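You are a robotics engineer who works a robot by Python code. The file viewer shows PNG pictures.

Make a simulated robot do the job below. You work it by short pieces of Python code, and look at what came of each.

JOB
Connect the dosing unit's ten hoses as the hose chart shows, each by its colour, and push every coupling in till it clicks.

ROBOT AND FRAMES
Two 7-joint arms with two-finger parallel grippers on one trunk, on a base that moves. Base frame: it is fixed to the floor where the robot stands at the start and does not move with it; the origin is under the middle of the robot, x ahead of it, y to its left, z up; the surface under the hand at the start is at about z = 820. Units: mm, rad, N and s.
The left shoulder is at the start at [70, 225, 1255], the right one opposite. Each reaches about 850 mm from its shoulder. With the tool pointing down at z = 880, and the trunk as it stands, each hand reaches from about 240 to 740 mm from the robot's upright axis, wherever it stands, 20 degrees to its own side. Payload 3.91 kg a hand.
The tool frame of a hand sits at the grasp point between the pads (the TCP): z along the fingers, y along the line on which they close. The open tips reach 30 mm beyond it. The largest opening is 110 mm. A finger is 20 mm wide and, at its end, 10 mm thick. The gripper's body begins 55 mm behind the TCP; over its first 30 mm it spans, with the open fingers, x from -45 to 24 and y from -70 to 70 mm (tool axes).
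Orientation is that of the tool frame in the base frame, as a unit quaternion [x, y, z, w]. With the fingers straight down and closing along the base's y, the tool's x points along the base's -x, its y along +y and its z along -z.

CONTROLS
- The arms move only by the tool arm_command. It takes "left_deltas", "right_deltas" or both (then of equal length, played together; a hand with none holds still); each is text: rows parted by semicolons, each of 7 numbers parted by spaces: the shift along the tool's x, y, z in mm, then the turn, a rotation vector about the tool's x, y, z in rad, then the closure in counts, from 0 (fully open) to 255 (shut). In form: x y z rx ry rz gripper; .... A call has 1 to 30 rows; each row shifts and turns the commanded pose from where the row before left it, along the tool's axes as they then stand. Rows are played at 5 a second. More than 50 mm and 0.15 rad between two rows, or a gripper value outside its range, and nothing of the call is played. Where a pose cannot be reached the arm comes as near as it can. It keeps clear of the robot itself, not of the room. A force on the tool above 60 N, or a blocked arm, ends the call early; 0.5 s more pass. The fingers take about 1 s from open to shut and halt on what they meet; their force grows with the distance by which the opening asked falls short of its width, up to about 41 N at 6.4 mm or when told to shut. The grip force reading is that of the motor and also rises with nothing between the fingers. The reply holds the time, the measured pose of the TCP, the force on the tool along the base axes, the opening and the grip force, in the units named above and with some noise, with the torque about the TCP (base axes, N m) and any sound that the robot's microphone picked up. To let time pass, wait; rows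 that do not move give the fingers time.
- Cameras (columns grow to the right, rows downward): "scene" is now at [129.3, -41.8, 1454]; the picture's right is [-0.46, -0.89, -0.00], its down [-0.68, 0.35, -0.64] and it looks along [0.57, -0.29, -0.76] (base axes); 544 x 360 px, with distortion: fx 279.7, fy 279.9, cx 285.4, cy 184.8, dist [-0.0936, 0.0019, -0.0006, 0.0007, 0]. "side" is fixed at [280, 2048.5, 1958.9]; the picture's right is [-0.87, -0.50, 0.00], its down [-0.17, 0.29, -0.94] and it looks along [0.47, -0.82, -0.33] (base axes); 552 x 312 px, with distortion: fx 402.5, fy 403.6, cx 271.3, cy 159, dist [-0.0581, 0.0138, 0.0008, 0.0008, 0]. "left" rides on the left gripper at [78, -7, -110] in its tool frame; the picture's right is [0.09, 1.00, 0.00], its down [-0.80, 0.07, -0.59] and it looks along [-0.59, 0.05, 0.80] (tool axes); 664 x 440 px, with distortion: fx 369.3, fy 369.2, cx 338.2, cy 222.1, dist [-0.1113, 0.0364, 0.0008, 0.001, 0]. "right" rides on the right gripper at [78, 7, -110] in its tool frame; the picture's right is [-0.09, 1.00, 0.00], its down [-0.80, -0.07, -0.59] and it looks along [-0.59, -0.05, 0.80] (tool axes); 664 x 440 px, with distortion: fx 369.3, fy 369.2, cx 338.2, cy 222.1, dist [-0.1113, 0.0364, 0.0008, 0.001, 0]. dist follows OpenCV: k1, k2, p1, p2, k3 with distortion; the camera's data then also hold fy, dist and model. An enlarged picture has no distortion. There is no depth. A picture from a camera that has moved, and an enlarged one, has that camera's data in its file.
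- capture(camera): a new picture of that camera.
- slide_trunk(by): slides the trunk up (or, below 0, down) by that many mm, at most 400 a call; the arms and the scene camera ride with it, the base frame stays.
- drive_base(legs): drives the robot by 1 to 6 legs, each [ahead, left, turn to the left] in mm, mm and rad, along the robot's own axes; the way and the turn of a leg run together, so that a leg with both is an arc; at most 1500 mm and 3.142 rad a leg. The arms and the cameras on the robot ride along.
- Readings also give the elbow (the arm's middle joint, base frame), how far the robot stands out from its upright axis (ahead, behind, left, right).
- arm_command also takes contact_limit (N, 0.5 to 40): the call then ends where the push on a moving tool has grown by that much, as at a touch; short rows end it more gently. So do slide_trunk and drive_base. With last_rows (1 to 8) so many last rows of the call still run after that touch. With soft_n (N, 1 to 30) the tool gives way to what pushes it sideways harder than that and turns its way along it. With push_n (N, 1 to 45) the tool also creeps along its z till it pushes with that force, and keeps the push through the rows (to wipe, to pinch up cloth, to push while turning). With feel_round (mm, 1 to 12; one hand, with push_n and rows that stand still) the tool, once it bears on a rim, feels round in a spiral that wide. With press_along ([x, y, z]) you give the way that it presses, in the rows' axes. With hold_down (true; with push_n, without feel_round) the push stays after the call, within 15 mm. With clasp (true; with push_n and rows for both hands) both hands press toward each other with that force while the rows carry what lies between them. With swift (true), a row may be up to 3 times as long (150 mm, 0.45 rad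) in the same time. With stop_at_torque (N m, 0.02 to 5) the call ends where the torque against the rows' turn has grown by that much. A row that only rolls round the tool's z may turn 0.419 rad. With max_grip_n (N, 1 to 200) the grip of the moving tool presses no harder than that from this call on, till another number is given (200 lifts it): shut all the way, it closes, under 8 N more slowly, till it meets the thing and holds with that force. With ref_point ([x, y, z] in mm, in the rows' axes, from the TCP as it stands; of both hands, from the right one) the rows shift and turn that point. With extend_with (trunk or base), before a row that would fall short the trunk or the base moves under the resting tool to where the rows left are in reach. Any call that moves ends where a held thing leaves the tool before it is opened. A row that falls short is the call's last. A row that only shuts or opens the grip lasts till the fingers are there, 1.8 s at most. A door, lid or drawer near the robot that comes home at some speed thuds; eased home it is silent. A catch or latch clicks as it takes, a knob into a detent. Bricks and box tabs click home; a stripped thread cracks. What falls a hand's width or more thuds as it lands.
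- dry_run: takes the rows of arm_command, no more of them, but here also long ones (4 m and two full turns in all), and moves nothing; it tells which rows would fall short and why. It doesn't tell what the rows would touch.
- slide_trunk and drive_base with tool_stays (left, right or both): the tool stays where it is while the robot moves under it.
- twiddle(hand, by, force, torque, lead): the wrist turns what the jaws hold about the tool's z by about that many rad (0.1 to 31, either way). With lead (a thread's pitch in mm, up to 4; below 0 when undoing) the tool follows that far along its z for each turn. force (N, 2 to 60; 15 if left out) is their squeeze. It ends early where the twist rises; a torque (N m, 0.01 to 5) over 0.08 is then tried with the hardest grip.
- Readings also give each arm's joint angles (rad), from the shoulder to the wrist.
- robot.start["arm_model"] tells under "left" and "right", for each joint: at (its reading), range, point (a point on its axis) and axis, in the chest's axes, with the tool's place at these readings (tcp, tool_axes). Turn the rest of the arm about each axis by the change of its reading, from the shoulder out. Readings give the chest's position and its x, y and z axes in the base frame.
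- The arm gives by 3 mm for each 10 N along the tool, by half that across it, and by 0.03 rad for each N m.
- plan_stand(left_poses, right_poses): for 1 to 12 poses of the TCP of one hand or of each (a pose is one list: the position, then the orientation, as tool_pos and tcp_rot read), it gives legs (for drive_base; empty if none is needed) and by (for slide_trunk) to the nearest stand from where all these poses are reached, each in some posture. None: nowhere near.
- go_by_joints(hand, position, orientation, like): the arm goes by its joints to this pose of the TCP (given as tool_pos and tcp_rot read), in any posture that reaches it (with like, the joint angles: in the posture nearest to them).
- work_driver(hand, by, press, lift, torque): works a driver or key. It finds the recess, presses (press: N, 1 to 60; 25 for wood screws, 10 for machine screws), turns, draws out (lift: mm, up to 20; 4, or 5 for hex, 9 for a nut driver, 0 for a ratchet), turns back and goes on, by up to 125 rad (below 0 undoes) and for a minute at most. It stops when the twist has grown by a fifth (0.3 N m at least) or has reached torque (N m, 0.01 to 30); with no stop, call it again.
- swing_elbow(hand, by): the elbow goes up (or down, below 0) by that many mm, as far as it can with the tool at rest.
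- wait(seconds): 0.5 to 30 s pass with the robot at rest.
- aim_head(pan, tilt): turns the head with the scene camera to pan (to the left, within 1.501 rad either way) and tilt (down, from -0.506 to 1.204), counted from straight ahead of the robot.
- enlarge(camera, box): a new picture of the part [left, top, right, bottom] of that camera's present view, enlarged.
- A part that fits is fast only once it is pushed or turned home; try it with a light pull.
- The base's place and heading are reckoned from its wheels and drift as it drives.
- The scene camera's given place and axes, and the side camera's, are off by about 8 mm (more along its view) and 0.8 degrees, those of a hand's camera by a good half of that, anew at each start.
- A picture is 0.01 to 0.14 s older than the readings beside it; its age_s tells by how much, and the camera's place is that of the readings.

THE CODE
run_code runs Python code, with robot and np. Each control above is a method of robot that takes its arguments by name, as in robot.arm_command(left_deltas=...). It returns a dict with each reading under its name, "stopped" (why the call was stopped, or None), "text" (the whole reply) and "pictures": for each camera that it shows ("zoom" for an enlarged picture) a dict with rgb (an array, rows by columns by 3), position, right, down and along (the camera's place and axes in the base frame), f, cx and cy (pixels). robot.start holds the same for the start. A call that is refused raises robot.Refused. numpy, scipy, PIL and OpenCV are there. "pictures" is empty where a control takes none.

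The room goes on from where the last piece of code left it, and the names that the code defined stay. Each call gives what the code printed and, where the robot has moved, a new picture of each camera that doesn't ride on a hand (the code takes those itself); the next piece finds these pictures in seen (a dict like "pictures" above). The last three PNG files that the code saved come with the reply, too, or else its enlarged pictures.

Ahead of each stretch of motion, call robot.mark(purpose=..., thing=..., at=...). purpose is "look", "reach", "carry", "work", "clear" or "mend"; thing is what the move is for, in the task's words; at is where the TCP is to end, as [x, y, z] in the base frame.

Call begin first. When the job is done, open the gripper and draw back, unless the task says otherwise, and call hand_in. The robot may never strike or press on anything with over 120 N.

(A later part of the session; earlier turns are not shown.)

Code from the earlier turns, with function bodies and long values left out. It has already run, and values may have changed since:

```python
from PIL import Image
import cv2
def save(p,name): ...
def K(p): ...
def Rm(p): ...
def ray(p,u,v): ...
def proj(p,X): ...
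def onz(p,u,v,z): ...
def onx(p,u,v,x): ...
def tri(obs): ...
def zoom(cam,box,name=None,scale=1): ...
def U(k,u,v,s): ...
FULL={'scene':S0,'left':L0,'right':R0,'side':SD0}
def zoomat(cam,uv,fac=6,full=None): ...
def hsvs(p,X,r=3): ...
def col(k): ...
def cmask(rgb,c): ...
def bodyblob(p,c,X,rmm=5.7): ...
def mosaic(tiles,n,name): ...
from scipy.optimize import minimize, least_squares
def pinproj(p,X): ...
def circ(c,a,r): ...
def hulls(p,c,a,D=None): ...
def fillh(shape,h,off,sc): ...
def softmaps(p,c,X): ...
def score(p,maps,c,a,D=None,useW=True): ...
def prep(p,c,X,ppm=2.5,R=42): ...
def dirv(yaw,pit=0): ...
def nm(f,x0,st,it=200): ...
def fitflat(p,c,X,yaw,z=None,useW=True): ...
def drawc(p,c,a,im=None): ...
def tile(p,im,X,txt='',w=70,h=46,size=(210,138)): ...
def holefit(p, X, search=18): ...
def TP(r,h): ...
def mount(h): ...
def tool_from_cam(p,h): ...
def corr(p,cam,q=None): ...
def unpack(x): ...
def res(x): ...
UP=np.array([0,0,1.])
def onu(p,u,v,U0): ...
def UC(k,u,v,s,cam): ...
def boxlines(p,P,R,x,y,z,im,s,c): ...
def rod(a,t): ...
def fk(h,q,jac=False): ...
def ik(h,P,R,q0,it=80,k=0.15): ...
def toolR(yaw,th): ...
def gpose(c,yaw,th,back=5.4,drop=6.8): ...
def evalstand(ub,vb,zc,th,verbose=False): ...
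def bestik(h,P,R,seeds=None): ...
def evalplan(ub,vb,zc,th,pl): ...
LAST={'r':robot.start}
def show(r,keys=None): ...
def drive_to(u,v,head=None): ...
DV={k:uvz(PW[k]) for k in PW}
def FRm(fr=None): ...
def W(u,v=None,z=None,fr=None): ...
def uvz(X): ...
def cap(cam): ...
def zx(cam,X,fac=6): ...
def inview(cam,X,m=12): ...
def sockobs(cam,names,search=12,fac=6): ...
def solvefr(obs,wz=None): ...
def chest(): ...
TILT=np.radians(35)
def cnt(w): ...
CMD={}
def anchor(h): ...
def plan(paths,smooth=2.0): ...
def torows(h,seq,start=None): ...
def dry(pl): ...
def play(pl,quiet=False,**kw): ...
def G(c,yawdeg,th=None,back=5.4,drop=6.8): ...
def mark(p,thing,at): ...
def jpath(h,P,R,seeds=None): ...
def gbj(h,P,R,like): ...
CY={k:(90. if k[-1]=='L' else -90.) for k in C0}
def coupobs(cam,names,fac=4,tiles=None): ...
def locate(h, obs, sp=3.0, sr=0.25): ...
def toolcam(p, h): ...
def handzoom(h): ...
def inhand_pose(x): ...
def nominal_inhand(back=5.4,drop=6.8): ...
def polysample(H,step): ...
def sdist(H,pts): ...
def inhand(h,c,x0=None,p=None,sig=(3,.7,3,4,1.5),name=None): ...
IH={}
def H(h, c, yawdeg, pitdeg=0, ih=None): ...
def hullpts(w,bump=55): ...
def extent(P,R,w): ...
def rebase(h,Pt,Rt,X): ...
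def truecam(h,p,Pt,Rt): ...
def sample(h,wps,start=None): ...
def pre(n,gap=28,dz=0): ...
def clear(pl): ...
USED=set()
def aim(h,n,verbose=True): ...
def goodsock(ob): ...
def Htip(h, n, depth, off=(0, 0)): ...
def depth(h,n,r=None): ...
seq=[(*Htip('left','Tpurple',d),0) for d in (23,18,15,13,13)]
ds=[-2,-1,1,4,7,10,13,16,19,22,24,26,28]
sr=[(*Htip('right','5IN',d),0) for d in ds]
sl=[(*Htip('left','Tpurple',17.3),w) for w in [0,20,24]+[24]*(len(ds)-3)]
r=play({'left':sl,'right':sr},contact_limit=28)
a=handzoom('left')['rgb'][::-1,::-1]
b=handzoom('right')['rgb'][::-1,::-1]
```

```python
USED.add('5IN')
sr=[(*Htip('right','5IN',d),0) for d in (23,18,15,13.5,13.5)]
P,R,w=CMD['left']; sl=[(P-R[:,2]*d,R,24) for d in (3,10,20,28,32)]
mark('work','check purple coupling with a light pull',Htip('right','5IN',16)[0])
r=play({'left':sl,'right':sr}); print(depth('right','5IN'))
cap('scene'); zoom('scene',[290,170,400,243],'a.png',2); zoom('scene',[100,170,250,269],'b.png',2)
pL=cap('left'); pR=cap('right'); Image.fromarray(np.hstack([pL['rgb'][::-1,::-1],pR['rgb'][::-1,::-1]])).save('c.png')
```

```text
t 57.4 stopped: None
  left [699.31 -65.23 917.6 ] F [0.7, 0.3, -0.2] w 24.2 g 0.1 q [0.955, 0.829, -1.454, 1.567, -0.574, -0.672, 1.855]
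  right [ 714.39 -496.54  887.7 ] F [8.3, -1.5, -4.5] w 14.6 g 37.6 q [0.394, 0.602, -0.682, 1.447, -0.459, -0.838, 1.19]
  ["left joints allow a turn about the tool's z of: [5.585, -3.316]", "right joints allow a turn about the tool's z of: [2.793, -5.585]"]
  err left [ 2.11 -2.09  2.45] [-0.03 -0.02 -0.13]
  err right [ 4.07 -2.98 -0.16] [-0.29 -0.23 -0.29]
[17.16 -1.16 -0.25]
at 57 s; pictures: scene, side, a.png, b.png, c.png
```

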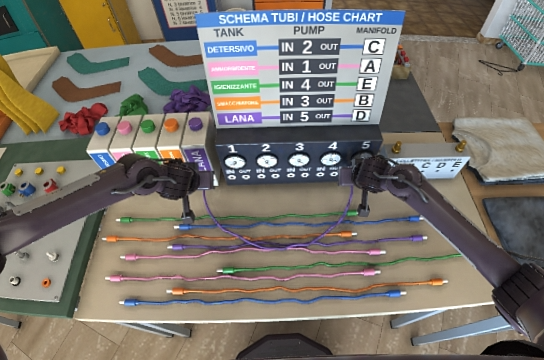

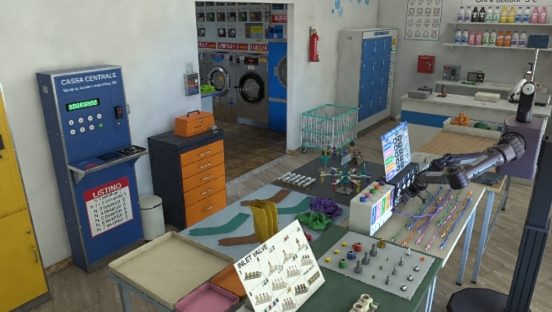

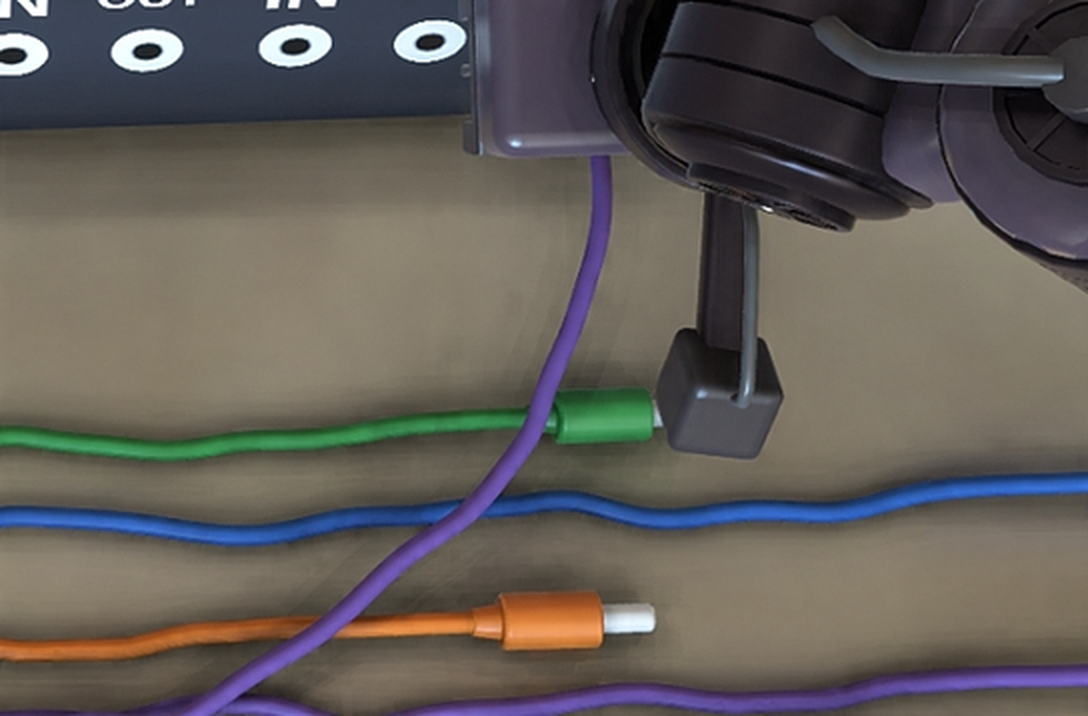

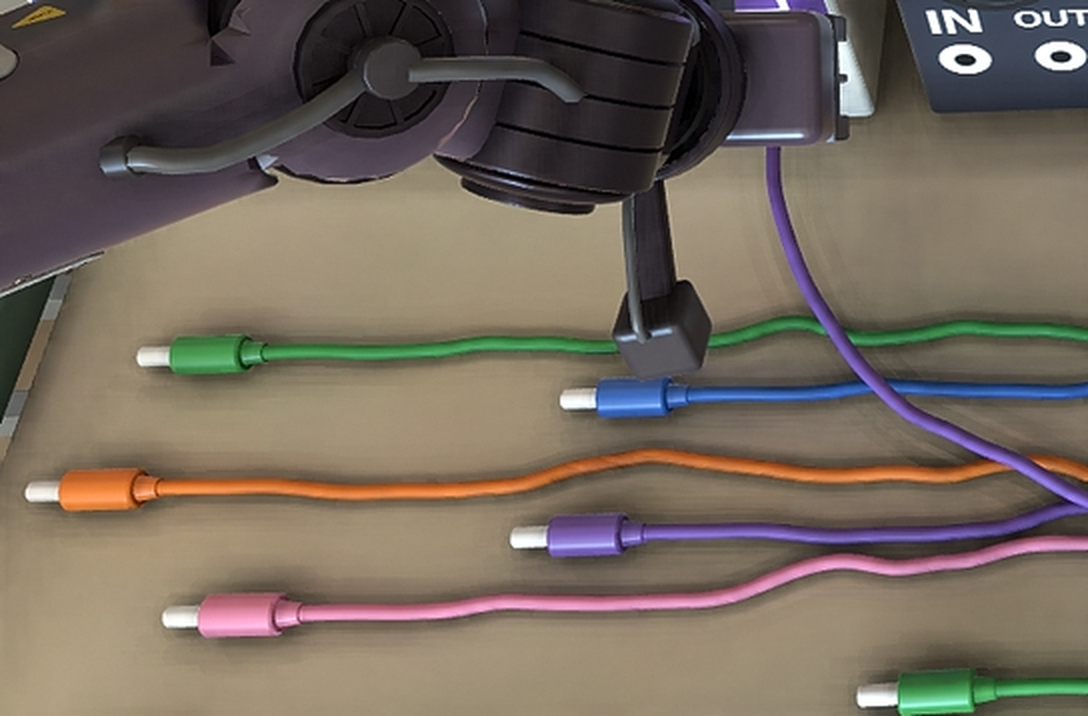

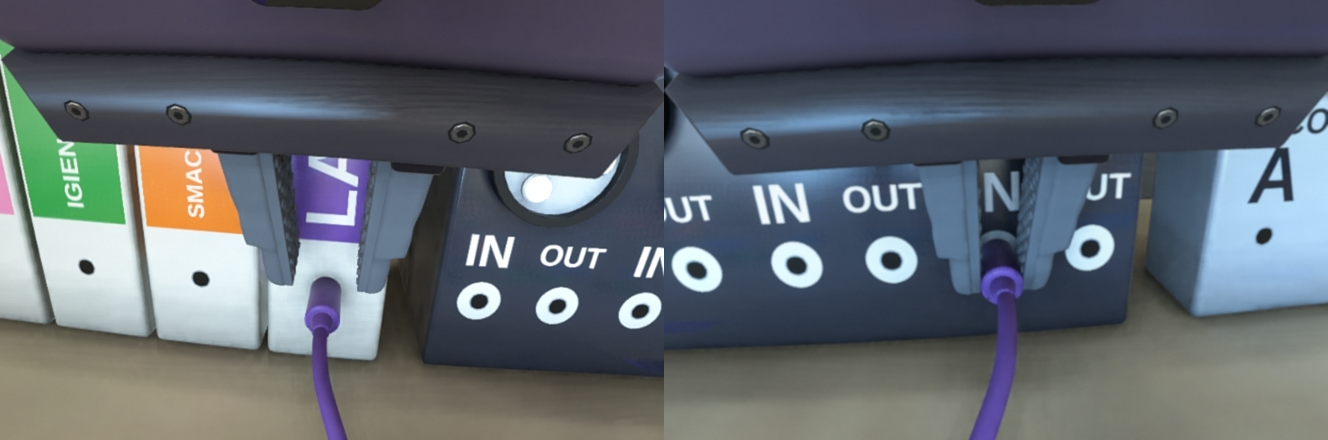

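```python
def loopshape(va,vb,Lf=625.,Lg=75.,n=24):
    ds=Lf/n; u0=742.6-36+1.3; A=np.array([u0,va,863.4]); B=np.array([u0,vb,863.4])
    def pts(x):
        ya,pi_=x[:n],x[n:]; t=np.c_[np.cos(ya)*np.cos(pi_),np.sin(ya)*np.cos(pi_),np.sin(pi_)]; return t,np.vstack([A,A+np.cumsum(t,0)*ds])
    def f(x):
        t,P=pts(x); tt=np.vstack([[-1,0,0],t,[1,0,0]]); w=np.ones(n+1); w[[0,-1]]=np.sqrt(2)
        return np.r_[(np.diff(tt,axis=0)*w[:,None]).ravel()/np.sqrt(2*ds),np.sqrt(np.maximum(P[1:-1,2]-800,1e-3)*ds/Lg**3),0.05*np.minimum(P[:,2]-827,0),0.1*(P[-1]-B)]
    x0=np.r_[np.linspace(np.pi,2*np.pi,n),np.linspace(-.3,.3,n)]
    return pts(least_squares(f,x0).x)[1]
Sc=cap('scene'); im=cv2.resize(Sc['rgb'],None,fx=3,fy=3,interpolation=cv2.INTER_CUBIC)
LOOPS={('purple','T'):('Tpurple','5IN'),('green','T'):('Tgreen','4IN'),('blue','T'):('Tblue','2IN'),('orange','T'):('Torange','3IN'),('pink','T'):('Tpink','1IN'),('purple','M'):('5OUT','D'),('green','M'):('4OUT','E'),('blue','M'):('2OUT','C'),('orange','M'):('3OUT','B'),('pink','M'):('1OUT','A')}
SH={k:loopshape(DV[a][1],DV[b][1]) for k,(a,b) in LOOPS.items()}
RGB={'purple':(200,120,255),'green':(0,255,0),'blue':(0,160,255),'orange':(255,160,0),'pink':(255,150,200)}
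for k,s in SH.items():
    uv=(proj(Sc,W(s))+.5)*3-.5; cv2.polylines(im,[np.round(uv).astype(np.int32)],False,RGB[k[0]],1,cv2.LINE_AA); print(k,s[:,0].min().round())
Image.fromarray(im[420:980,240:1500]).save('a.png'); print(SH['purple','T'][::2].round(0).tolist())
```

```text
('purple', 'T') 532.0
('green', 'T') 560.0
('blue', 'T') 532.0
('orange', 'T') 485.0
('pink', 'T') 472.0
('purple', 'M') 463.0
('green', 'M') 505.0
('blue', 'M') 545.0
('orange', 'M') 483.0
('pink', 'M') 537.0
[[708.0, -63.0, 863.0], [658.0, -72.0, 851.0], [616.0, -96.0, 834.0], [580.0, -132.0, 827.0], [553.0, -177.0, 827.0], [537.0, -227.0, 827.0], [532.0, -278.0, 827.0], [537.0, -330.0, 827.0], [553.0, -380.0, 827.0], [580.0, -425.0, 827.0], [616.0, -461.0, 834.0], [658.0, -485.0, 851.0], [708.0, -494.0, 863.0]]
at 57 s; pictures: a.png
```

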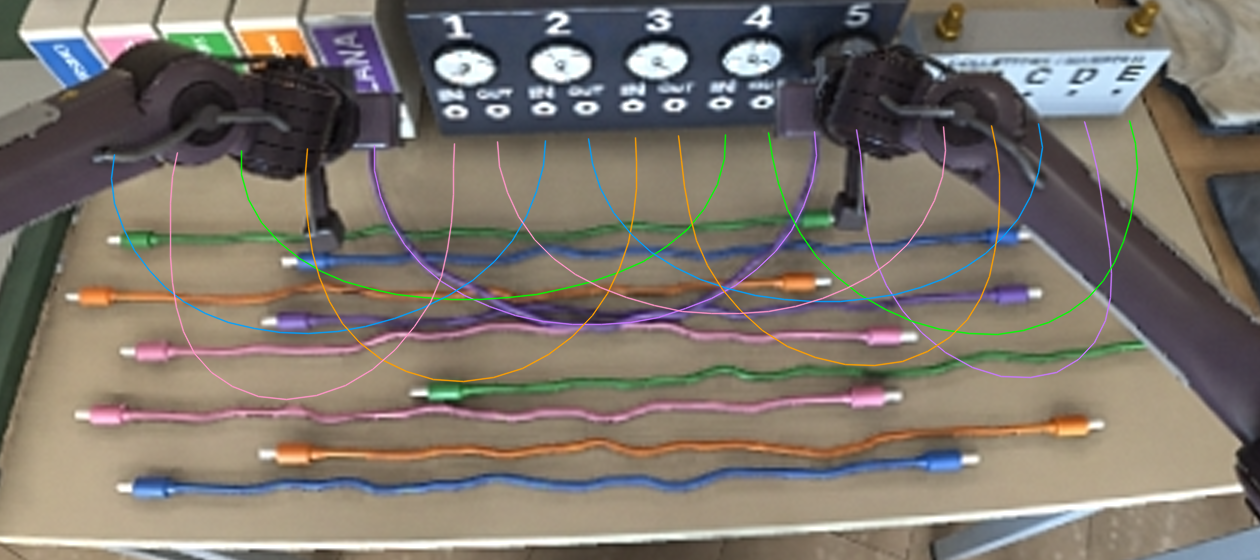

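```python
import itertools
from matplotlib.path import Path as MPath
```

```text
Traceback (most recent call last):
  File "code53", line 3, in <module>
    from matplotlib.path import Path as MPath
ModuleNotFoundError: No module named 'matplotlib'
at 57 s; pictures: none, as the robot has not moved
```

```python
import itertools, functools
def endcost(k,loop,target,verbose=False):
    c=DV[k]; a=np.array([np.cos(np.radians(CY[k])),np.sin(np.radians(CY[k]))]); s=SH[loop][:,:2]
    dense=np.vstack([s[i]+(s[i+1]-s[i])*t for i in range(len(s)-1) for t in(0,.25,.5,.75)])
    d=min(np.linalg.norm(dense-(c[:2]+a*t),axis=1).min() for t in(-18,-8,0,10))
    cost=10 if d<14 else 5 if d<26 else 1.5 if d<40 else 0
    ins=cv2.pointPolygonTest(s.astype(np.float32),(float(c[0]),float(c[1])),False)>0
    if ins:
        va,vb=s[0,1],s[-1,1]; vt=DV[target][1]
        cost+=4 if (k[-1]=='L' and vt<vb) or (k[-1]=='R' and vt>va) else 1.5
    return cost,round(d),ins
def search(rem,plugged,top=8):
    cols=sorted({col(h) for h in rem}); opts=[]
    for c in cols:
        hs=[h for h in rem if col(h)==c]; free=[t for t in 'TM' if (c,t) not in plugged]
        opts.append([dict(zip(hs,pm)) for pm in itertools.permutations(free)])
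    out=[]
    for combo in itertools.product(*opts):
        asg={k:v for d in combo for k,v in d.items()}
        lp={h:(col(h),asg[h]) for h in rem}
        def pc(h,l): return endcost(h+'L',l,LOOPS[lp[h]][0])[0]+endcost(h+'R',l,LOOPS[lp[h]][1])[0]+(0.25 if SH[l][:,0].min()<DV[h+'L'][0]+8 else 0)
        Cm={(h,l):pc(h,l) for h in rem for l in list(lp.values())+list(plugged)}
        ctr={h:(DV[h+'L'][1]+DV[h+'R'][1])/2 for h in rem}; sc={h:np.mean([DV[n][1] for n in LOOPS[lp[h]]]) for h in rem}
        @functools.lru_cache(None)
        def best(done,last):
            if len(done)==len(rem): return 0,()
            o=[]
            for h in rem:
                if h in done: continue
                c=sum(Cm[h,l] for l in [lp[x] for x in done]+list(plugged))+abs(ctr[h]-sc[h])/150+abs(ctr[h]-last)/400
                b=best(done|{h},round(sc[h])); o.append((c+b[0],((h,asg[h],round(sum(Cm[h,l] for l in [lp[x] for x in done]+list(plugged)),2)),)+b[1]))
            return min(o)
        out.append(best(frozenset(),-280))
    for o in sorted(out)[:top]: print(round(o[0],1),o[1])
REM=['green1','blue1','orange1','purple2','pink1','green2','pink2','orange2','blue2']
search(REM,[('purple','T')])
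```

```text
52.2 (('blue1', 'M', 0.25), ('green1', 'T', 12.0), ('pink1', 'T', 1.5), ('purple2', 'M', 6.25), ('orange1', 'M', 12.75), ('green2', 'M', 0.75), ('orange2', 'T', 0), ('pink2', 'M', 1.75), ('blue2', 'T', 0))
52.4 (('blue1', 'M', 0.25), ('green1', 'T', 12.0), ('pink1', 'M', 1.5), ('purple2', 'M', 2.25), ('pink2', 'T', 0.25), ('orange1', 'M', 19.5), ('green2', 'M', 0.75), ('orange2', 'T', 0), ('blue2', 'T', 0))
53.0 (('blue1', 'M', 0.25), ('green1', 'T', 12.0), ('pink1', 'T', 1.5), ('purple2', 'M', 6.25), ('green2', 'M', 0.5), ('orange1', 'T', 18.0), ('blue2', 'T', 0), ('pink2', 'M', 0.25), ('orange2', 'M', 0))
55.0 (('blue1', 'M', 0.25), ('green1', 'T', 12.0), ('pink1', 'M', 1.5), ('purple2', 'M', 2.25), ('green2', 'M', 0.25), ('orange1', 'T', 24.5), ('blue2', 'T', 0), ('pink2', 'T', 0.25), ('orange2', 'M', 0))
55.7 (('pink1', 'M', 0), ('blue1', 'M', 0.5), ('purple2', 'M', 2.25), ('green2', 'T', 0.25), ('orange1', 'T', 19.25), ('green1', 'M', 16.0), ('blue2', 'T', 0), ('pink2', 'T', 0.25), ('orange2', 'M', 0))
58.5 (('blue1', 'M', 0.25), ('green2', 'T', 0), ('pink1', 'T', 1.5), ('purple2', 'M', 6.25), ('orange1', 'T', 12.75), ('green1', 'M', 19.5), ('blue2', 'T', 0), ('pink2', 'M', 0.25), ('orange2', 'M', 0))
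59.4 (('green1', 'T', 10.25), ('pink1', 'M', 0), ('purple2', 'M', 0.5), ('blue1', 'T', 16.5), ('pink2', 'T', 0.25), ('orange1', 'M', 14.5), ('green2', 'M', 0.75), ('orange2', 'T', 0), ('blue2', 'M', 0))
59.8 (('green1', 'T', 10.25), ('purple2', 'M', 0.25), ('blue1', 'T', 16.25), ('pink1', 'T', 5.25), ('orange1', 'M', 7.75), ('green2', 'M', 0.75), ('orange2', 'T', 0), ('pink2', 'M', 1.75), ('blue2', 'M', 0))
at 57 s; pictures: none, as the robot has not moved
```

```python
def measure(names,cam='scene',name=None):
    cap(cam); tiles=[]; oc=coupobs(cam,names,tiles=tiles)
    for o in oc:
        print(o[1],o[4],'moved',(o[4]-DV[o[1]])[:2],round(o[5],1),round(o[6])); DV[o[1]]=o[4]; CY[o[1]]=o[5]
    if name: mosaic(tiles,len(tiles),name)
def grasp_pose(k,off=0.,back=6.6,drop=7.0,dyaw=0,ahead=0):
    # off: mm toward the wall
    y=CY[k]+dyaw; a=np.radians(y); side=np.array([-np.sin(a),np.cos(a),0]); side*=np.sign(side[0]) if abs(side[0])>1e-6 else 1
    return G(DV[k]+off*side+ahead*np.array([np.cos(a),np.sin(a),0]),y,back=back,drop=drop)
def footprint(k,P,R,w,cam='scene'):
    X=W(DV[k]); p=zx(cam,X,6 if cam=='scene' else 2); im=cv2.resize(p['rgb'],None,fx=2,fy=2,interpolation=cv2.INTER_CUBIC); c0=P+R@[10,0,30]
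    f=R[:,2]*[1,1,0]; f/=np.linalg.norm(f); s=R[:,1]
    for hgt,cl in((7,(255,255,0)),(28,(255,60,60))):
        a=-hgt*np.tan(TILT); b=hgt/np.tan(TILT) if hgt<11.5 else 16.4-(hgt-11.5)*np.tan(TILT)
        for sg in(1,-1):
            q=np.array([c0+UP*hgt+f*x+s*sg*y for x,y in((a,w/2),(b,w/2),(b,w/2+10),(a,w/2+10))])
            cv2.polylines(im,[np.round((pinproj(p,q)+.5)*2-.5).astype(np.int32)],True,cl,1,cv2.LINE_AA)
    u,v=(pinproj(p,X)*2).astype(int); return cv2.getRectSubPix(im,(600,500),(float(u),float(v)))
measure(['orange1L','orange1R','blue1L','purple2L','pink1L','pink1R','green2L'])
GL=grasp_pose('orange1L'); GR=grasp_pose('orange1R',4)
Image.fromarray(np.hstack([footprint('orange1L',*GL,30),footprint('orange1R',*GR,28)])).save('a.png')
```

```text
orange1L [570.97 196.78 826.62] moved [ 0.5  -0.37] 89.7 2418
orange1R [ 564.69 -462.9   826.62] moved [0.06 0.17] -90.7 2875
blue1L [603.09  -9.48 826.62] moved [ 0.17 -0.27] 89.9 2639
purple2L [543.88  -0.7  826.62] moved [ 0.44 -0.27] 89.8 2873
pink1L [516.61 126.6  826.62] moved [ 0.46 -1.05] 89.4 2810
pink1R [ 509.26 -531.75  826.62] moved [-1.18  0.86] -93.1 3124
green2L [ 475.87 -143.53  826.62] moved [ 0.23 -0.17] 90.9 3197
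at 57 s; pictures: a.png
```

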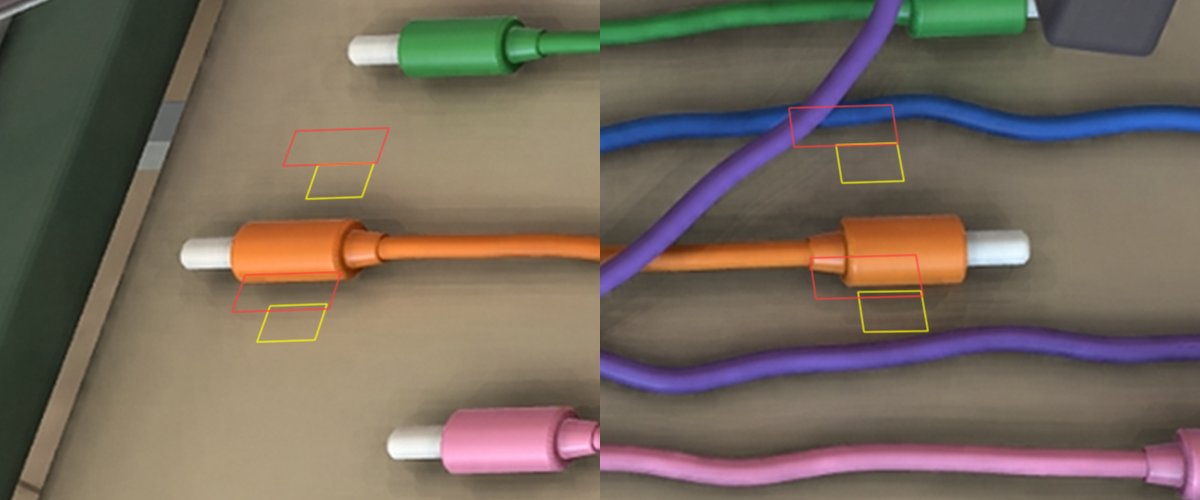

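```python
def release_wps(h,n,neutral=17.3,w=24):
    P,R=Htip(h,n,neutral); return [(P,R,0,-0.6),(P,R,w,-2),(P-R[:,2]*38,R,w,-2.2)]
def goto_wps(Gp,w,mid=None,h=None):
    P,R=Gp; return [(P-R[:,2]*45+UP*28,R,w,40),(P-R[:,2]*28,R,w,16)]
def rowsof(h,wps,start=None): return (len(sample(h,wps,start))-1)/10
def sync(segs):
    # segs: list of {hand: wps}; stretches each hand so that the stages end together
    out={h:[] for h in segs[0]}; st={h:list(CMD[h]) for h in out}
    for sg in segs:
        n=max(rowsof(h,sg[h],st[h]) for h in sg)
        for h in out:
            if h not in sg: out[h].append((*st[h],-n)); continue
            tot=rowsof(h,sg[h],st[h])
            for wp in sg[h]:
                k=rowsof(h,[wp],st[h]); wd=st[h][2] if wp[2] is None else wp[2]; out[h].append((wp[0],wp[1],wd,-max(k*n/tot-0.05,0.05))); st[h]=[wp[0],wp[1],wd]
    return out
WL,WR=30,28
pl=plan({'left':goto_wps(GL,WL),'right':release_wps('right','5IN')+goto_wps(GR,WR)},1.5)
clear(pl); print(dry(pl)); print([np.round(uvz(P+R@[10,0,30])).tolist() for P,R,w in pl['right']])
```

```text
left max u [720, 715, 709, 703, 697, 690, 683, 680, 676, 671, 667, 662, 656, 650, 644, 637, 630, 626, 626, 626, 626, 626] min z 843
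right max u [737, 739, 738, 733, 724, 716, 708, 701, 692, 684, 678, 673, 668, 661, 654, 646, 638, 629, 626, 626, 626, 626] min z 843
(22, 'every row is in reach')
[[721.0, -494.0, 857.0], [722.0, -494.0, 857.0], [722.0, -494.0, 858.0], [717.0, -494.0, 865.0], [708.0, -494.0, 879.0], [699.0, -492.0, 888.0], [689.0, -488.0, 888.0], [679.0, -483.0, 888.0], [669.0, -479.0, 888.0], [659.0, -474.0, 887.0], [648.0, -469.0, 887.0], [638.0, -464.0, 887.0], [628.0, -459.0, 886.0], [617.0, -454.0, 886.0], [606.0, -449.0, 886.0], [596.0, -444.0, 885.0], [585.0, -439.0, 885.0], [574.0, -433.0, 884.0], [569.0, -433.0, 876.0], [569.0, -436.0, 861.0], [569.0, -439.0, 848.0], [569.0, -440.0, 843.0]]
at 57 s; pictures: scene, side
```

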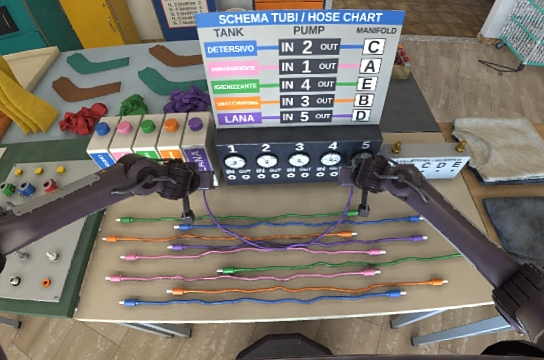

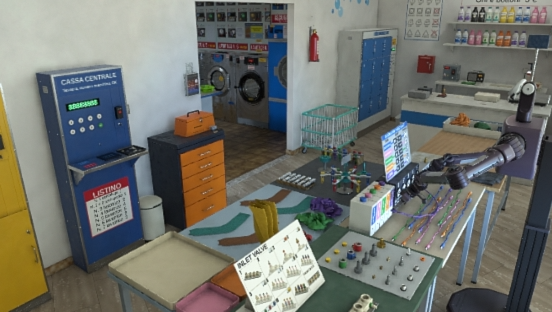

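```python
def release(hs,thing,w=24,neutral=17.3):
    pl={h:[(*Htip(h,n,neutral),0),(*Htip(h,n,neutral),w)] for h,n in hs.items()}
    h0=next(iter(hs)); mark('clear',thing,pl[h0][0][0]); r=play(pl,quiet=True)
    print('released',{h:(r[h+'_width'],r[h+'_contact_force']) for h in hs},r['stopped']); return r
def retract(h,d=38):
    P,R,w=CMD[h]; return [(P-R[:,2]*d,R,w,-2.0)]
release({'right':'5IN'},'purple hose')
pl=plan({'left':goto_wps(GL,WL),'right':retract('right')+goto_wps(GR,WR)},1.5)
mark('reach','orange hose couplings',GL[0])
r=play(pl)
def handviews(name='a.png'):
    pL=cap('left'); pR=cap('right'); Image.fromarray(np.hstack([pL['rgb'][::-1,::-1],pR['rgb'][::-1,::-1]])).save(name)
def pregrasp(h,k,others=(),socks=(),tiles=None,apply=True):
    cap(h); oc=coupobs(h,[k]+list(others),tiles=tiles); ob=goodsock(sockobs(h,[n for n in socks if n not in USED],7,4))
    Pt,Rt,x,e=locate(h,oc+ob,2.,0.25)
    pc=truecam(h,oc[0][2],Pt,Rt); c=uvz(onz(pc,*oc[0][3],826.6))
    print(h,k,'true-cmd',(Pt-CMD[h][0])@FRm(),'true-reported',x[:3]@FRm(),'rot',x[3:],'res',np.abs(e).max().round(1),'coupling-expected',(c-DV[k])[:2],'yaw',round(oc[0][5],1),[(o[1],round(o[6])) for o in oc],[o[1] for o in ob])
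    if apply: CMD[h][0]=Pt; DV[k]=c
    return Pt,Rt,c
handviews()
tiles=[]; pregrasp('left','orange1L',['green1L','pink1L'],['Tblue'],tiles); pregrasp('right','orange1R',['green1R','pink1R'],['A'],tiles); mosaic(tiles,3,'b.png')
```

```text
released {'right': (24.7, [-0.5, 0.5, 0.1])} None
t 63.5 stopped: None
  left [574.04 163.51 874.3 ] F [1.0, 0.8, 0.5] w 30.4 g 0.1 q [0.265, 0.653, -0.335, 1.335, -1.091, -1.468, 2.815]
  right [ 569.6  -430.82  872.5 ] F [-0.3, 0.1, -0.2] w 27.4 g 0.0 q [0.408, 0.278, -0.983, 1.386, 0.264, -1.89, 2.122]
  ["left joints allow a turn about the tool's z of: [6.283, -2.967]", "right joints allow a turn about the tool's z of: [1.571, -2.094]"]
  err left [ 3.24 -1.59  1.44] [ 0.06  0.16 -0.38]
  err right [ 0.52  0.46 -0.36] [-0.31 -0.09 -0.07]
left orange1L true-cmd [ 0.17 -1.65 -0.05] true-reported [ 0.65 -1.58 -0.3 ] rot [-0.07  0.05 -0.1 ] res 1.0 coupling-expected [-0.51  0.42] yaw 89.6 [('orange1L', 2746), ('green1L', 3453), ('pink1L', 3451)] []
right orange1R true-cmd [ 0.08 -9.45  1.9 ] true-reported [ -1.32 -10.07   2.26] rot [-0.24  0.14  0.23] res 31.7 coupling-expected [ -1.22 -14.57] yaw -90.6 [('orange1R', 3013), ('green1R', 1493), ('pink1R', 358)] []
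at 64 s; pictures: scene, side, a.png, b.png
```

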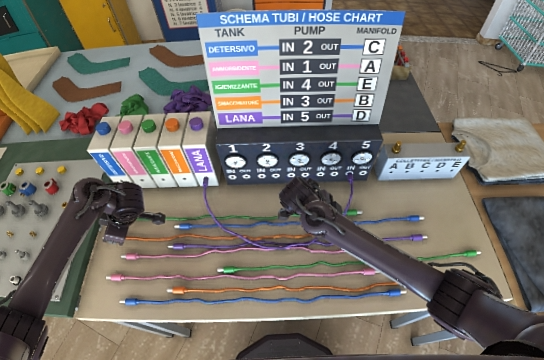

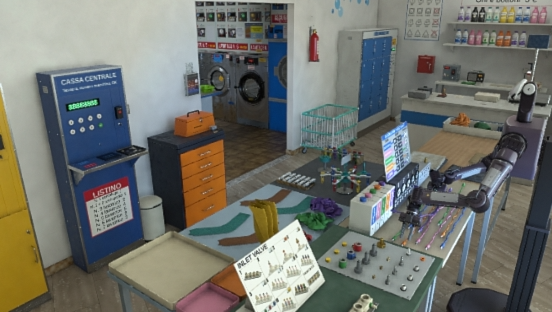

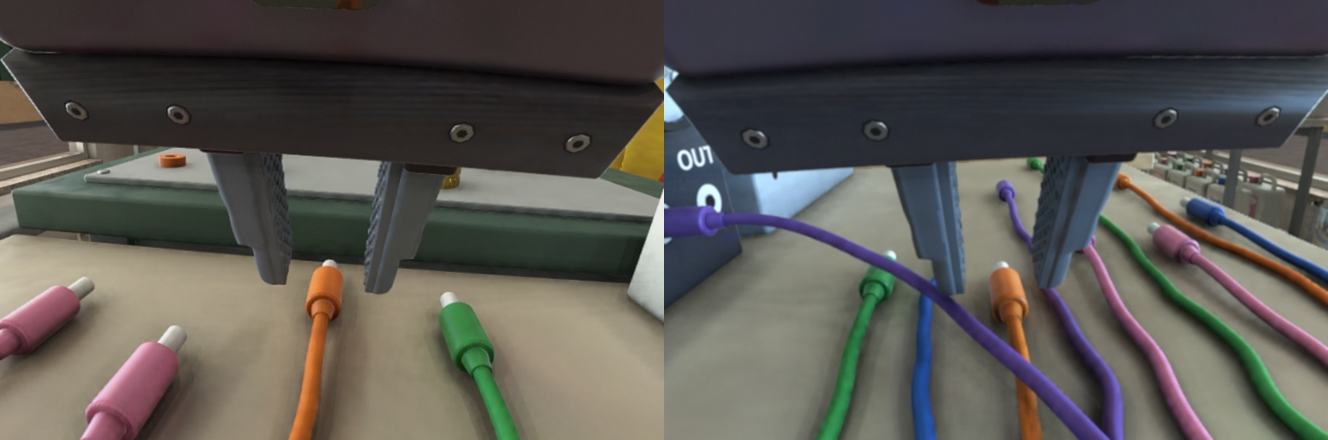

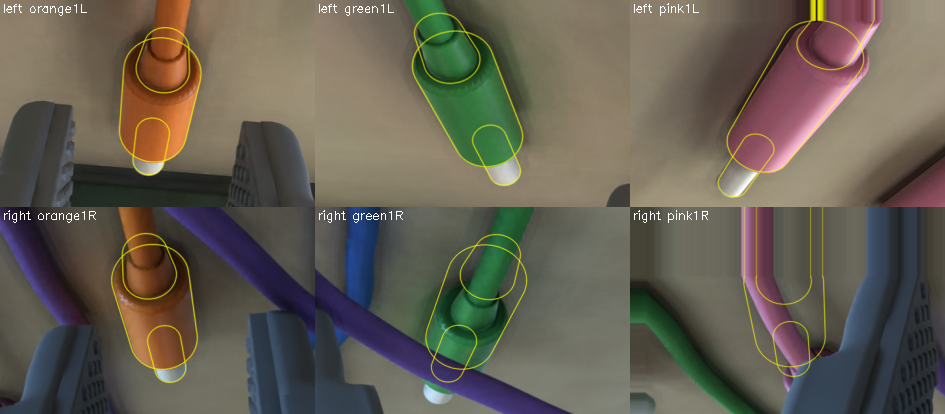

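```python
DV['orange1R']=np.array([564.69,-462.9,826.62]); CMD['right']=list(pl['right'][-1])
tiles=[]; pregrasp('right','orange1R',['pink2R','blue2R'],['5OUT'],tiles); mosaic(tiles,3,'b.png')
```

```text
right orange1R true-cmd [ 0.99  1.29 -0.08] true-reported [-0.4   0.67  0.29] rot [-0.01  0.03 -0.09] res 0.3 coupling-expected [-0.04 -0.01] yaw -90.6 [('orange1R', 2990), ('pink2R', 3179), ('blue2R', 3368)] []
at 64 s; pictures: b.png
```

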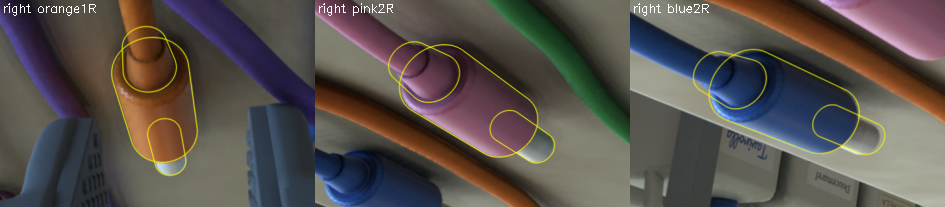

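```python
def descend(Gs,extra=None):
    paths={}
    for h,(P,R) in Gs.items():
        w=CMD[h][2]; paths[h]=(extra or {}).get(h,[])+[(P-R[:,2]*9,R,w,9),(P,R,w,4)]
    r=play(plan(paths,1),quiet=True); print('down',{h:(r[h+'_contact_force'],(uvz(TP(r,h)[0])-uvz(Gs[h][0])).round(1)) for h in Gs}); return r
def shut(hs):
    r=play({h:[(CMD[h][0],CMD[h][1],0)] for h in hs},quiet=True); print('shut',{h:(r[h+'_width'],r[h+'_grip_force'],r[h+'_contact_force']) for h in hs},r['time_s']); return r
def inhands(c,hs=('left','right'),fresh=True,name='b.png'):
    ims=[]
    for h in hs:
        IH[h],im=inhand(h,c,nominal_inhand(6.6,6.6) if fresh else IH[h],sig=(2.5,.6,2.5,2,1) if fresh else (.6,.4,.6,1,1)); ims.append(im[::-1,::-1])
    Image.fromarray(np.hstack(ims)).save(name)
GL=grasp_pose('orange1L'); GR=grasp_pose('orange1R',3.8)
r=descend({'left':GL,'right':GR})
if max(np.linalg.norm(r[h+'_contact_force']) for h in('left','right'))<10:
    shut(['left','right']); inhands('orange')
handviews()
```

```text
down {'left': ([0.8, 0.1, 0.0], array([1.1, 0.8, 0.7])), 'right': ([-1.1, 3.9, 9.8], array([-0.7,  2.1,  5.8]))}
at 65 s; pictures: scene, side, a.png
```

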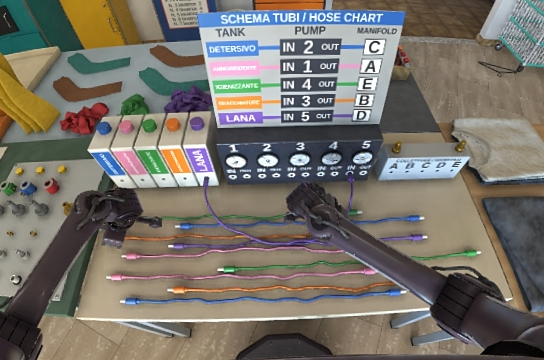

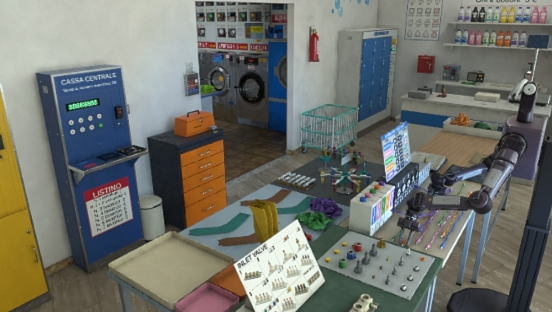

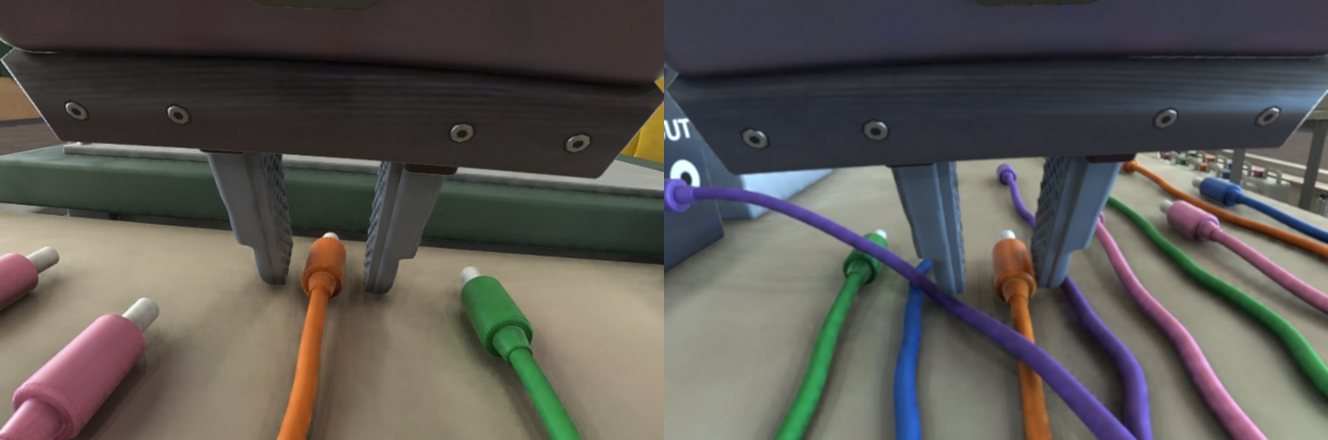

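```python
P0,R0=tool_from_cam(FULL['right'],'right'); pz=zx('right',P0+R0@[5,-8,28],4); Image.fromarray(pz['rgb'][::-1,::-1]).resize((1328,882)).save('a.png')
pt=toolcam(pz,'right')
print([ (np.array([663,440])-pinproj(pt,np.array(x,float)))*2 for x in ([10,-13.7,30],[10,-23.7,30],[10,13.7,30])])
print(LAST['r']['right_moment'])
```

```text
[array([778.78, 529.57]), array([975.02, 516.08]), array([234.1 , 567.01])]
[0.03, -0.18, 0.08]
at 65 s; pictures: a.png
```

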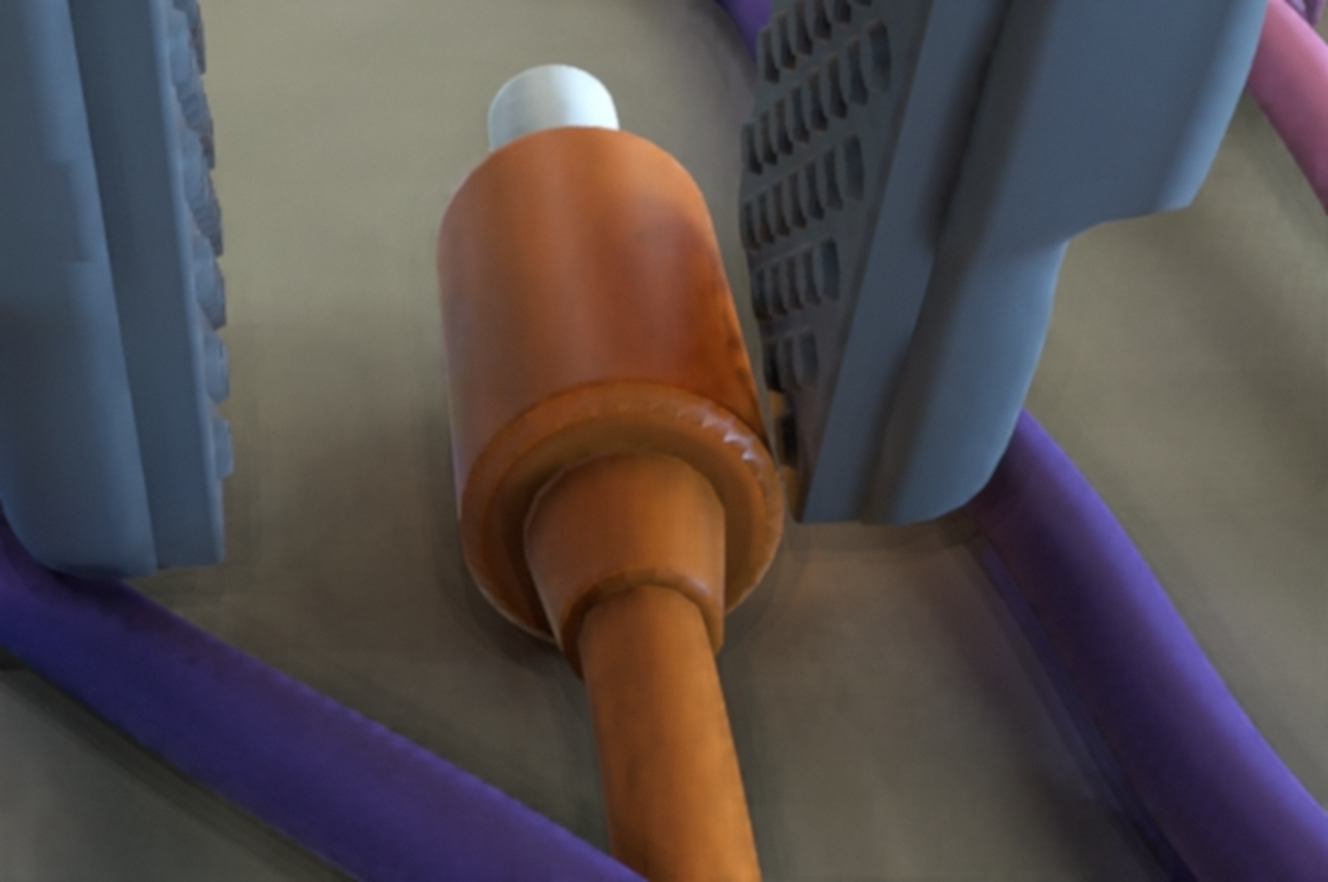

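```python
GR=grasp_pose('orange1R',6.5); P,R,w=CMD['right']
mark('mend','orange hose, right coupling',GR[0])
seq=[(P+UP*6.5,R,27),(GR[0]+UP*6.5,R,21.5),(GR[0]+UP*6.5,R,21.5),(GR[0]+UP*3,R,21.5),(GR[0],R,21.5),(GR[0],R,21.5)]
r=play({'right':seq})
cap('right'); P0,R0=tool_from_cam(FULL['right'],'right'); pz=zx('right',P0+R0@[5,-8,28],4); Image.fromarray(pz['rgb'][::-1,::-1]).save('a.png')
```

```text
t 66.3 stopped: None
  left [571.1 182.  851. ] F [0.5, -0.1, -0.5] w 30.4 g 0.1 q [0.225, 0.689, -0.382, 1.309, -0.782, -1.393, 2.573]
  right [ 571.22 -448.35  853.8 ] F [-1.5, -1.1, 13.0] w 21.2 g 0.0 q [0.394, 0.286, -0.972, 1.332, 0.271, -1.831, 2.115]
  ["right joints allow a turn about the tool's z of: [1.745, -2.094]"]
  err right [-0.13 -0.98  3.89] [-0.86 -0.23 -0.61]
at 67 s; pictures: scene, side, a.png
```

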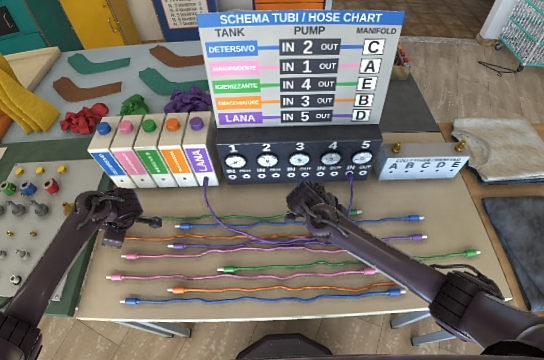

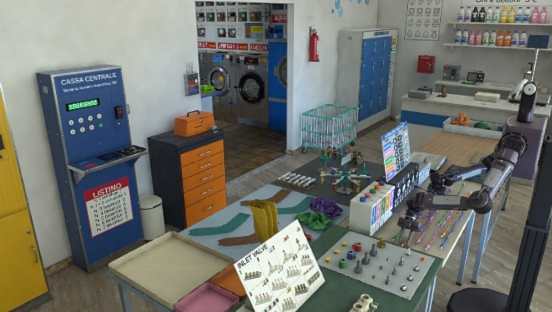

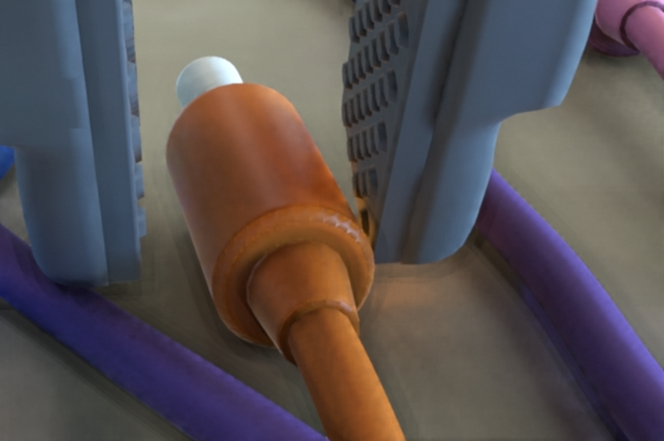

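```python
def contact_point(h,r=None,rz=-28):
    r=r or LAST['r']; F=np.array(r[h+'_contact_force'])@FRm(); M=np.array(r[h+'_moment'])@FRm()*1000
    return np.array([(rz*F[0]-M[1])/F[2],(M[0]+rz*F[1])/F[2]]),F,M
print(contact_point('right'))
pz=zx('right',P0+R0@[8,22,28],4); Image.fromarray(pz['rgb'][::-1,::-1]).resize((1328,882)).save('a.png')
cap('side'); zoom('side',[395,185,465,225],'b.png',2)
```

```text
(array([18.28, -9.44]), array([-1.36, -1.26, 13.  ]), array([-158.16, -199.46,  -40.  ]))
at 67 s; pictures: a.png, b.png
```

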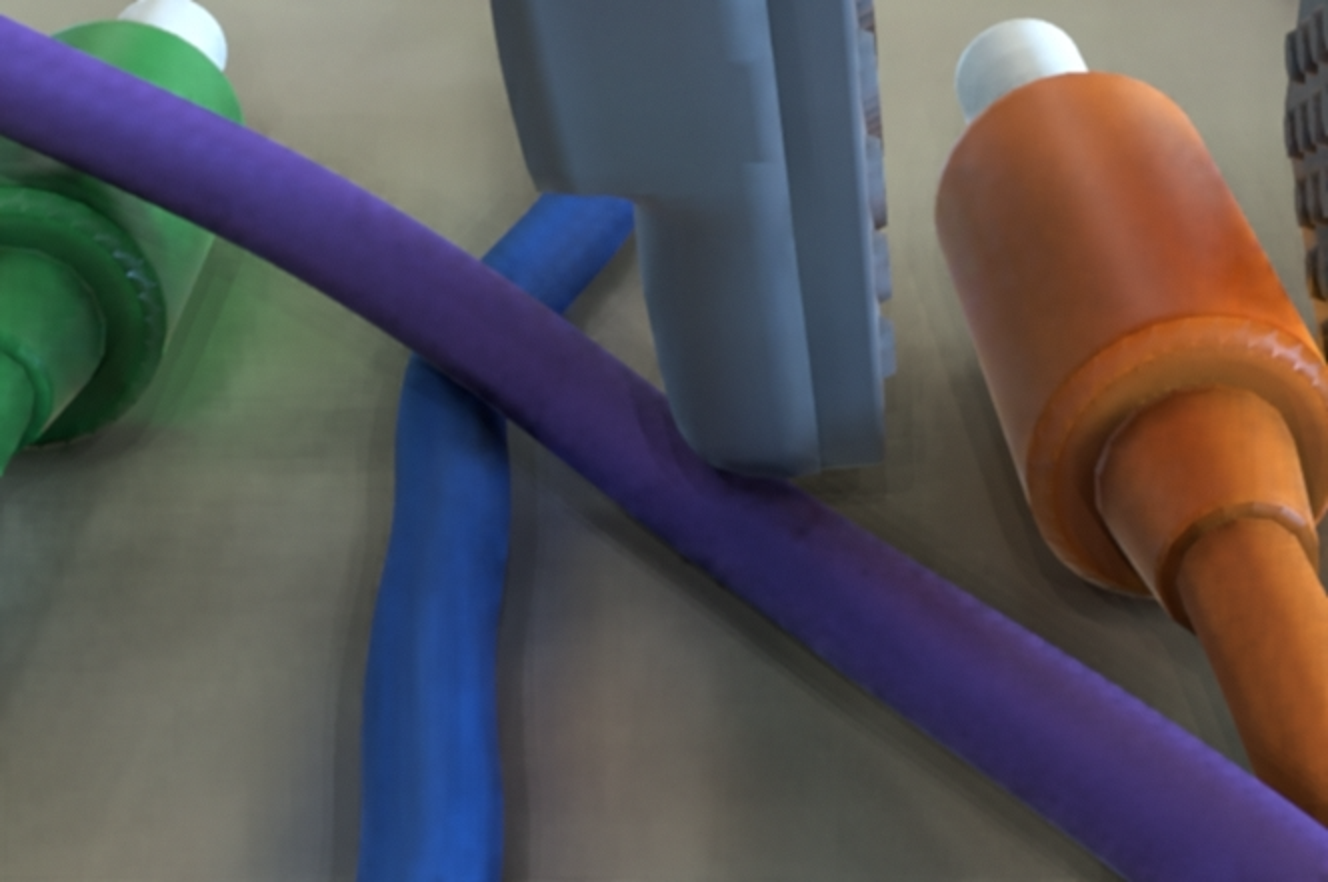

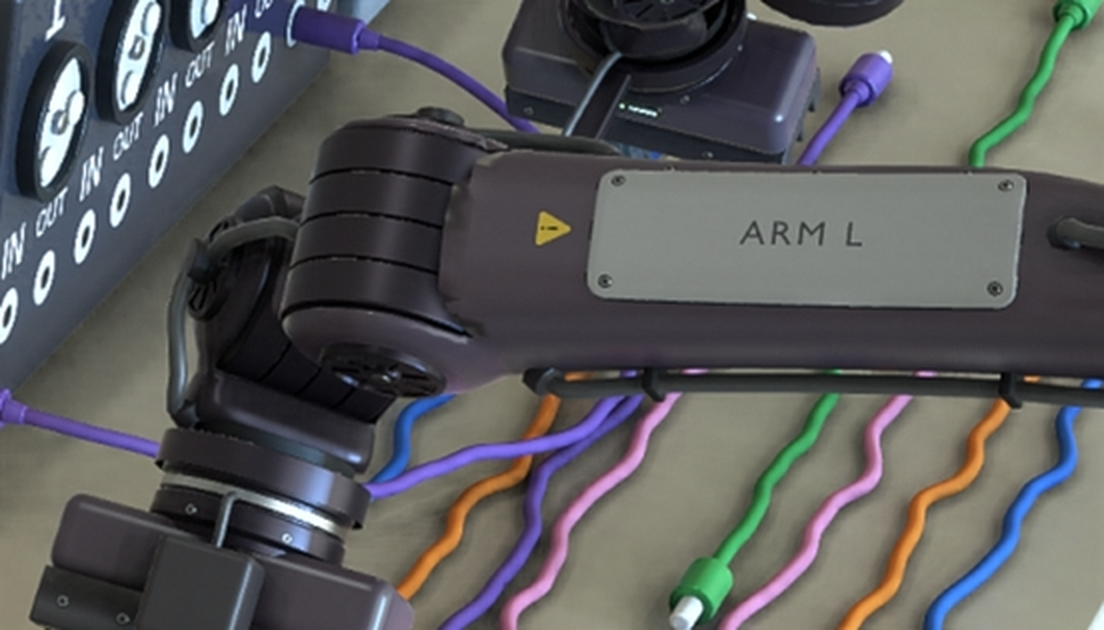

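```python
GR=grasp_pose('orange1R',5); P,R=GR; fw=R[:,2]*[1,1,0]; fw/=np.linalg.norm(fw); w=21.5
seq=[(P+UP*7,R,w),(P+UP*10+fw*4,R,w),(P+UP*8+fw*9,R,w),(P+UP*4+fw*10,R,w),(P+UP*1.2+fw*8,R,w),(P+UP*1+fw*4,R,w),(P+UP*0.3,R,w),(P,R,w)]
r=play({'right':seq}); 
cap('right'); P0,R0=tool_from_cam(FULL['right'],'right'); pz=zx('right',P0+R0@[5,0,28],3); Image.fromarray(pz['rgb'][::-1,::-1]).save('a.png')
```

```text
t 68.3 stopped: None
  left [572.02 181.9  850.7 ] F [-0.5, -0.1, 0.2] w 30.4 g 0.0 q [0.223, 0.689, -0.38, 1.312, -0.784, -1.393, 2.573]
  right [ 568.52 -449.37  850.  ] F [0.1, -0.2, 1.1] w 21.2 g 0.1 q [0.384, 0.29, -0.969, 1.335, 0.278, -1.822, 2.107]
  ["right joints allow a turn about the tool's z of: [1.745, -2.094]"]
  err right [-1.33 -2.01  0.09] [-0.41 -0.13 -0.48]
at 68 s; pictures: scene, side, a.png
```

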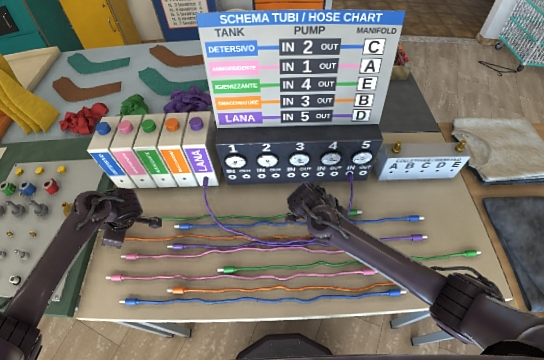

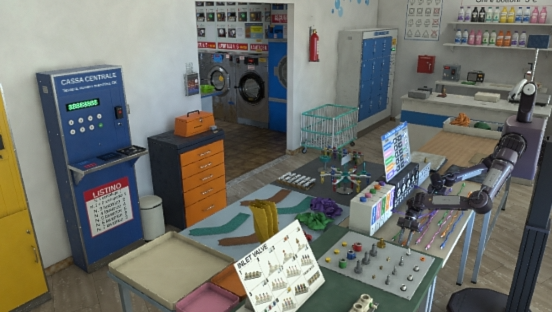

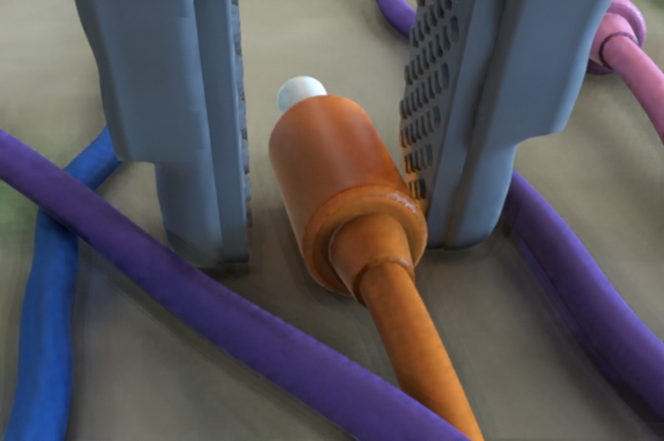

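```python
mark('reach','orange hose couplings',CMD['left'][0])
shut(['left','right']); inhands('orange'); handviews()
```

```text
shut {'left': (14.0, 40.7, [-0.5, -0.5, 0.1]), 'right': (14.6, 41.7, [-0.7, -0.2, 1.3])} 69.1
left in hand: ahead of corner 9.9, above corner 6.9, side -0.08, pitch -0.0 yaw -0.2 | edges 65+14 rms 0.58
right in hand: ahead of corner 6.7, above corner 6.5, side -0.44, pitch -2.5 yaw -0.3 | edges 65+19 rms 0.43
at 69 s; pictures: scene, side, b.png, a.png
```

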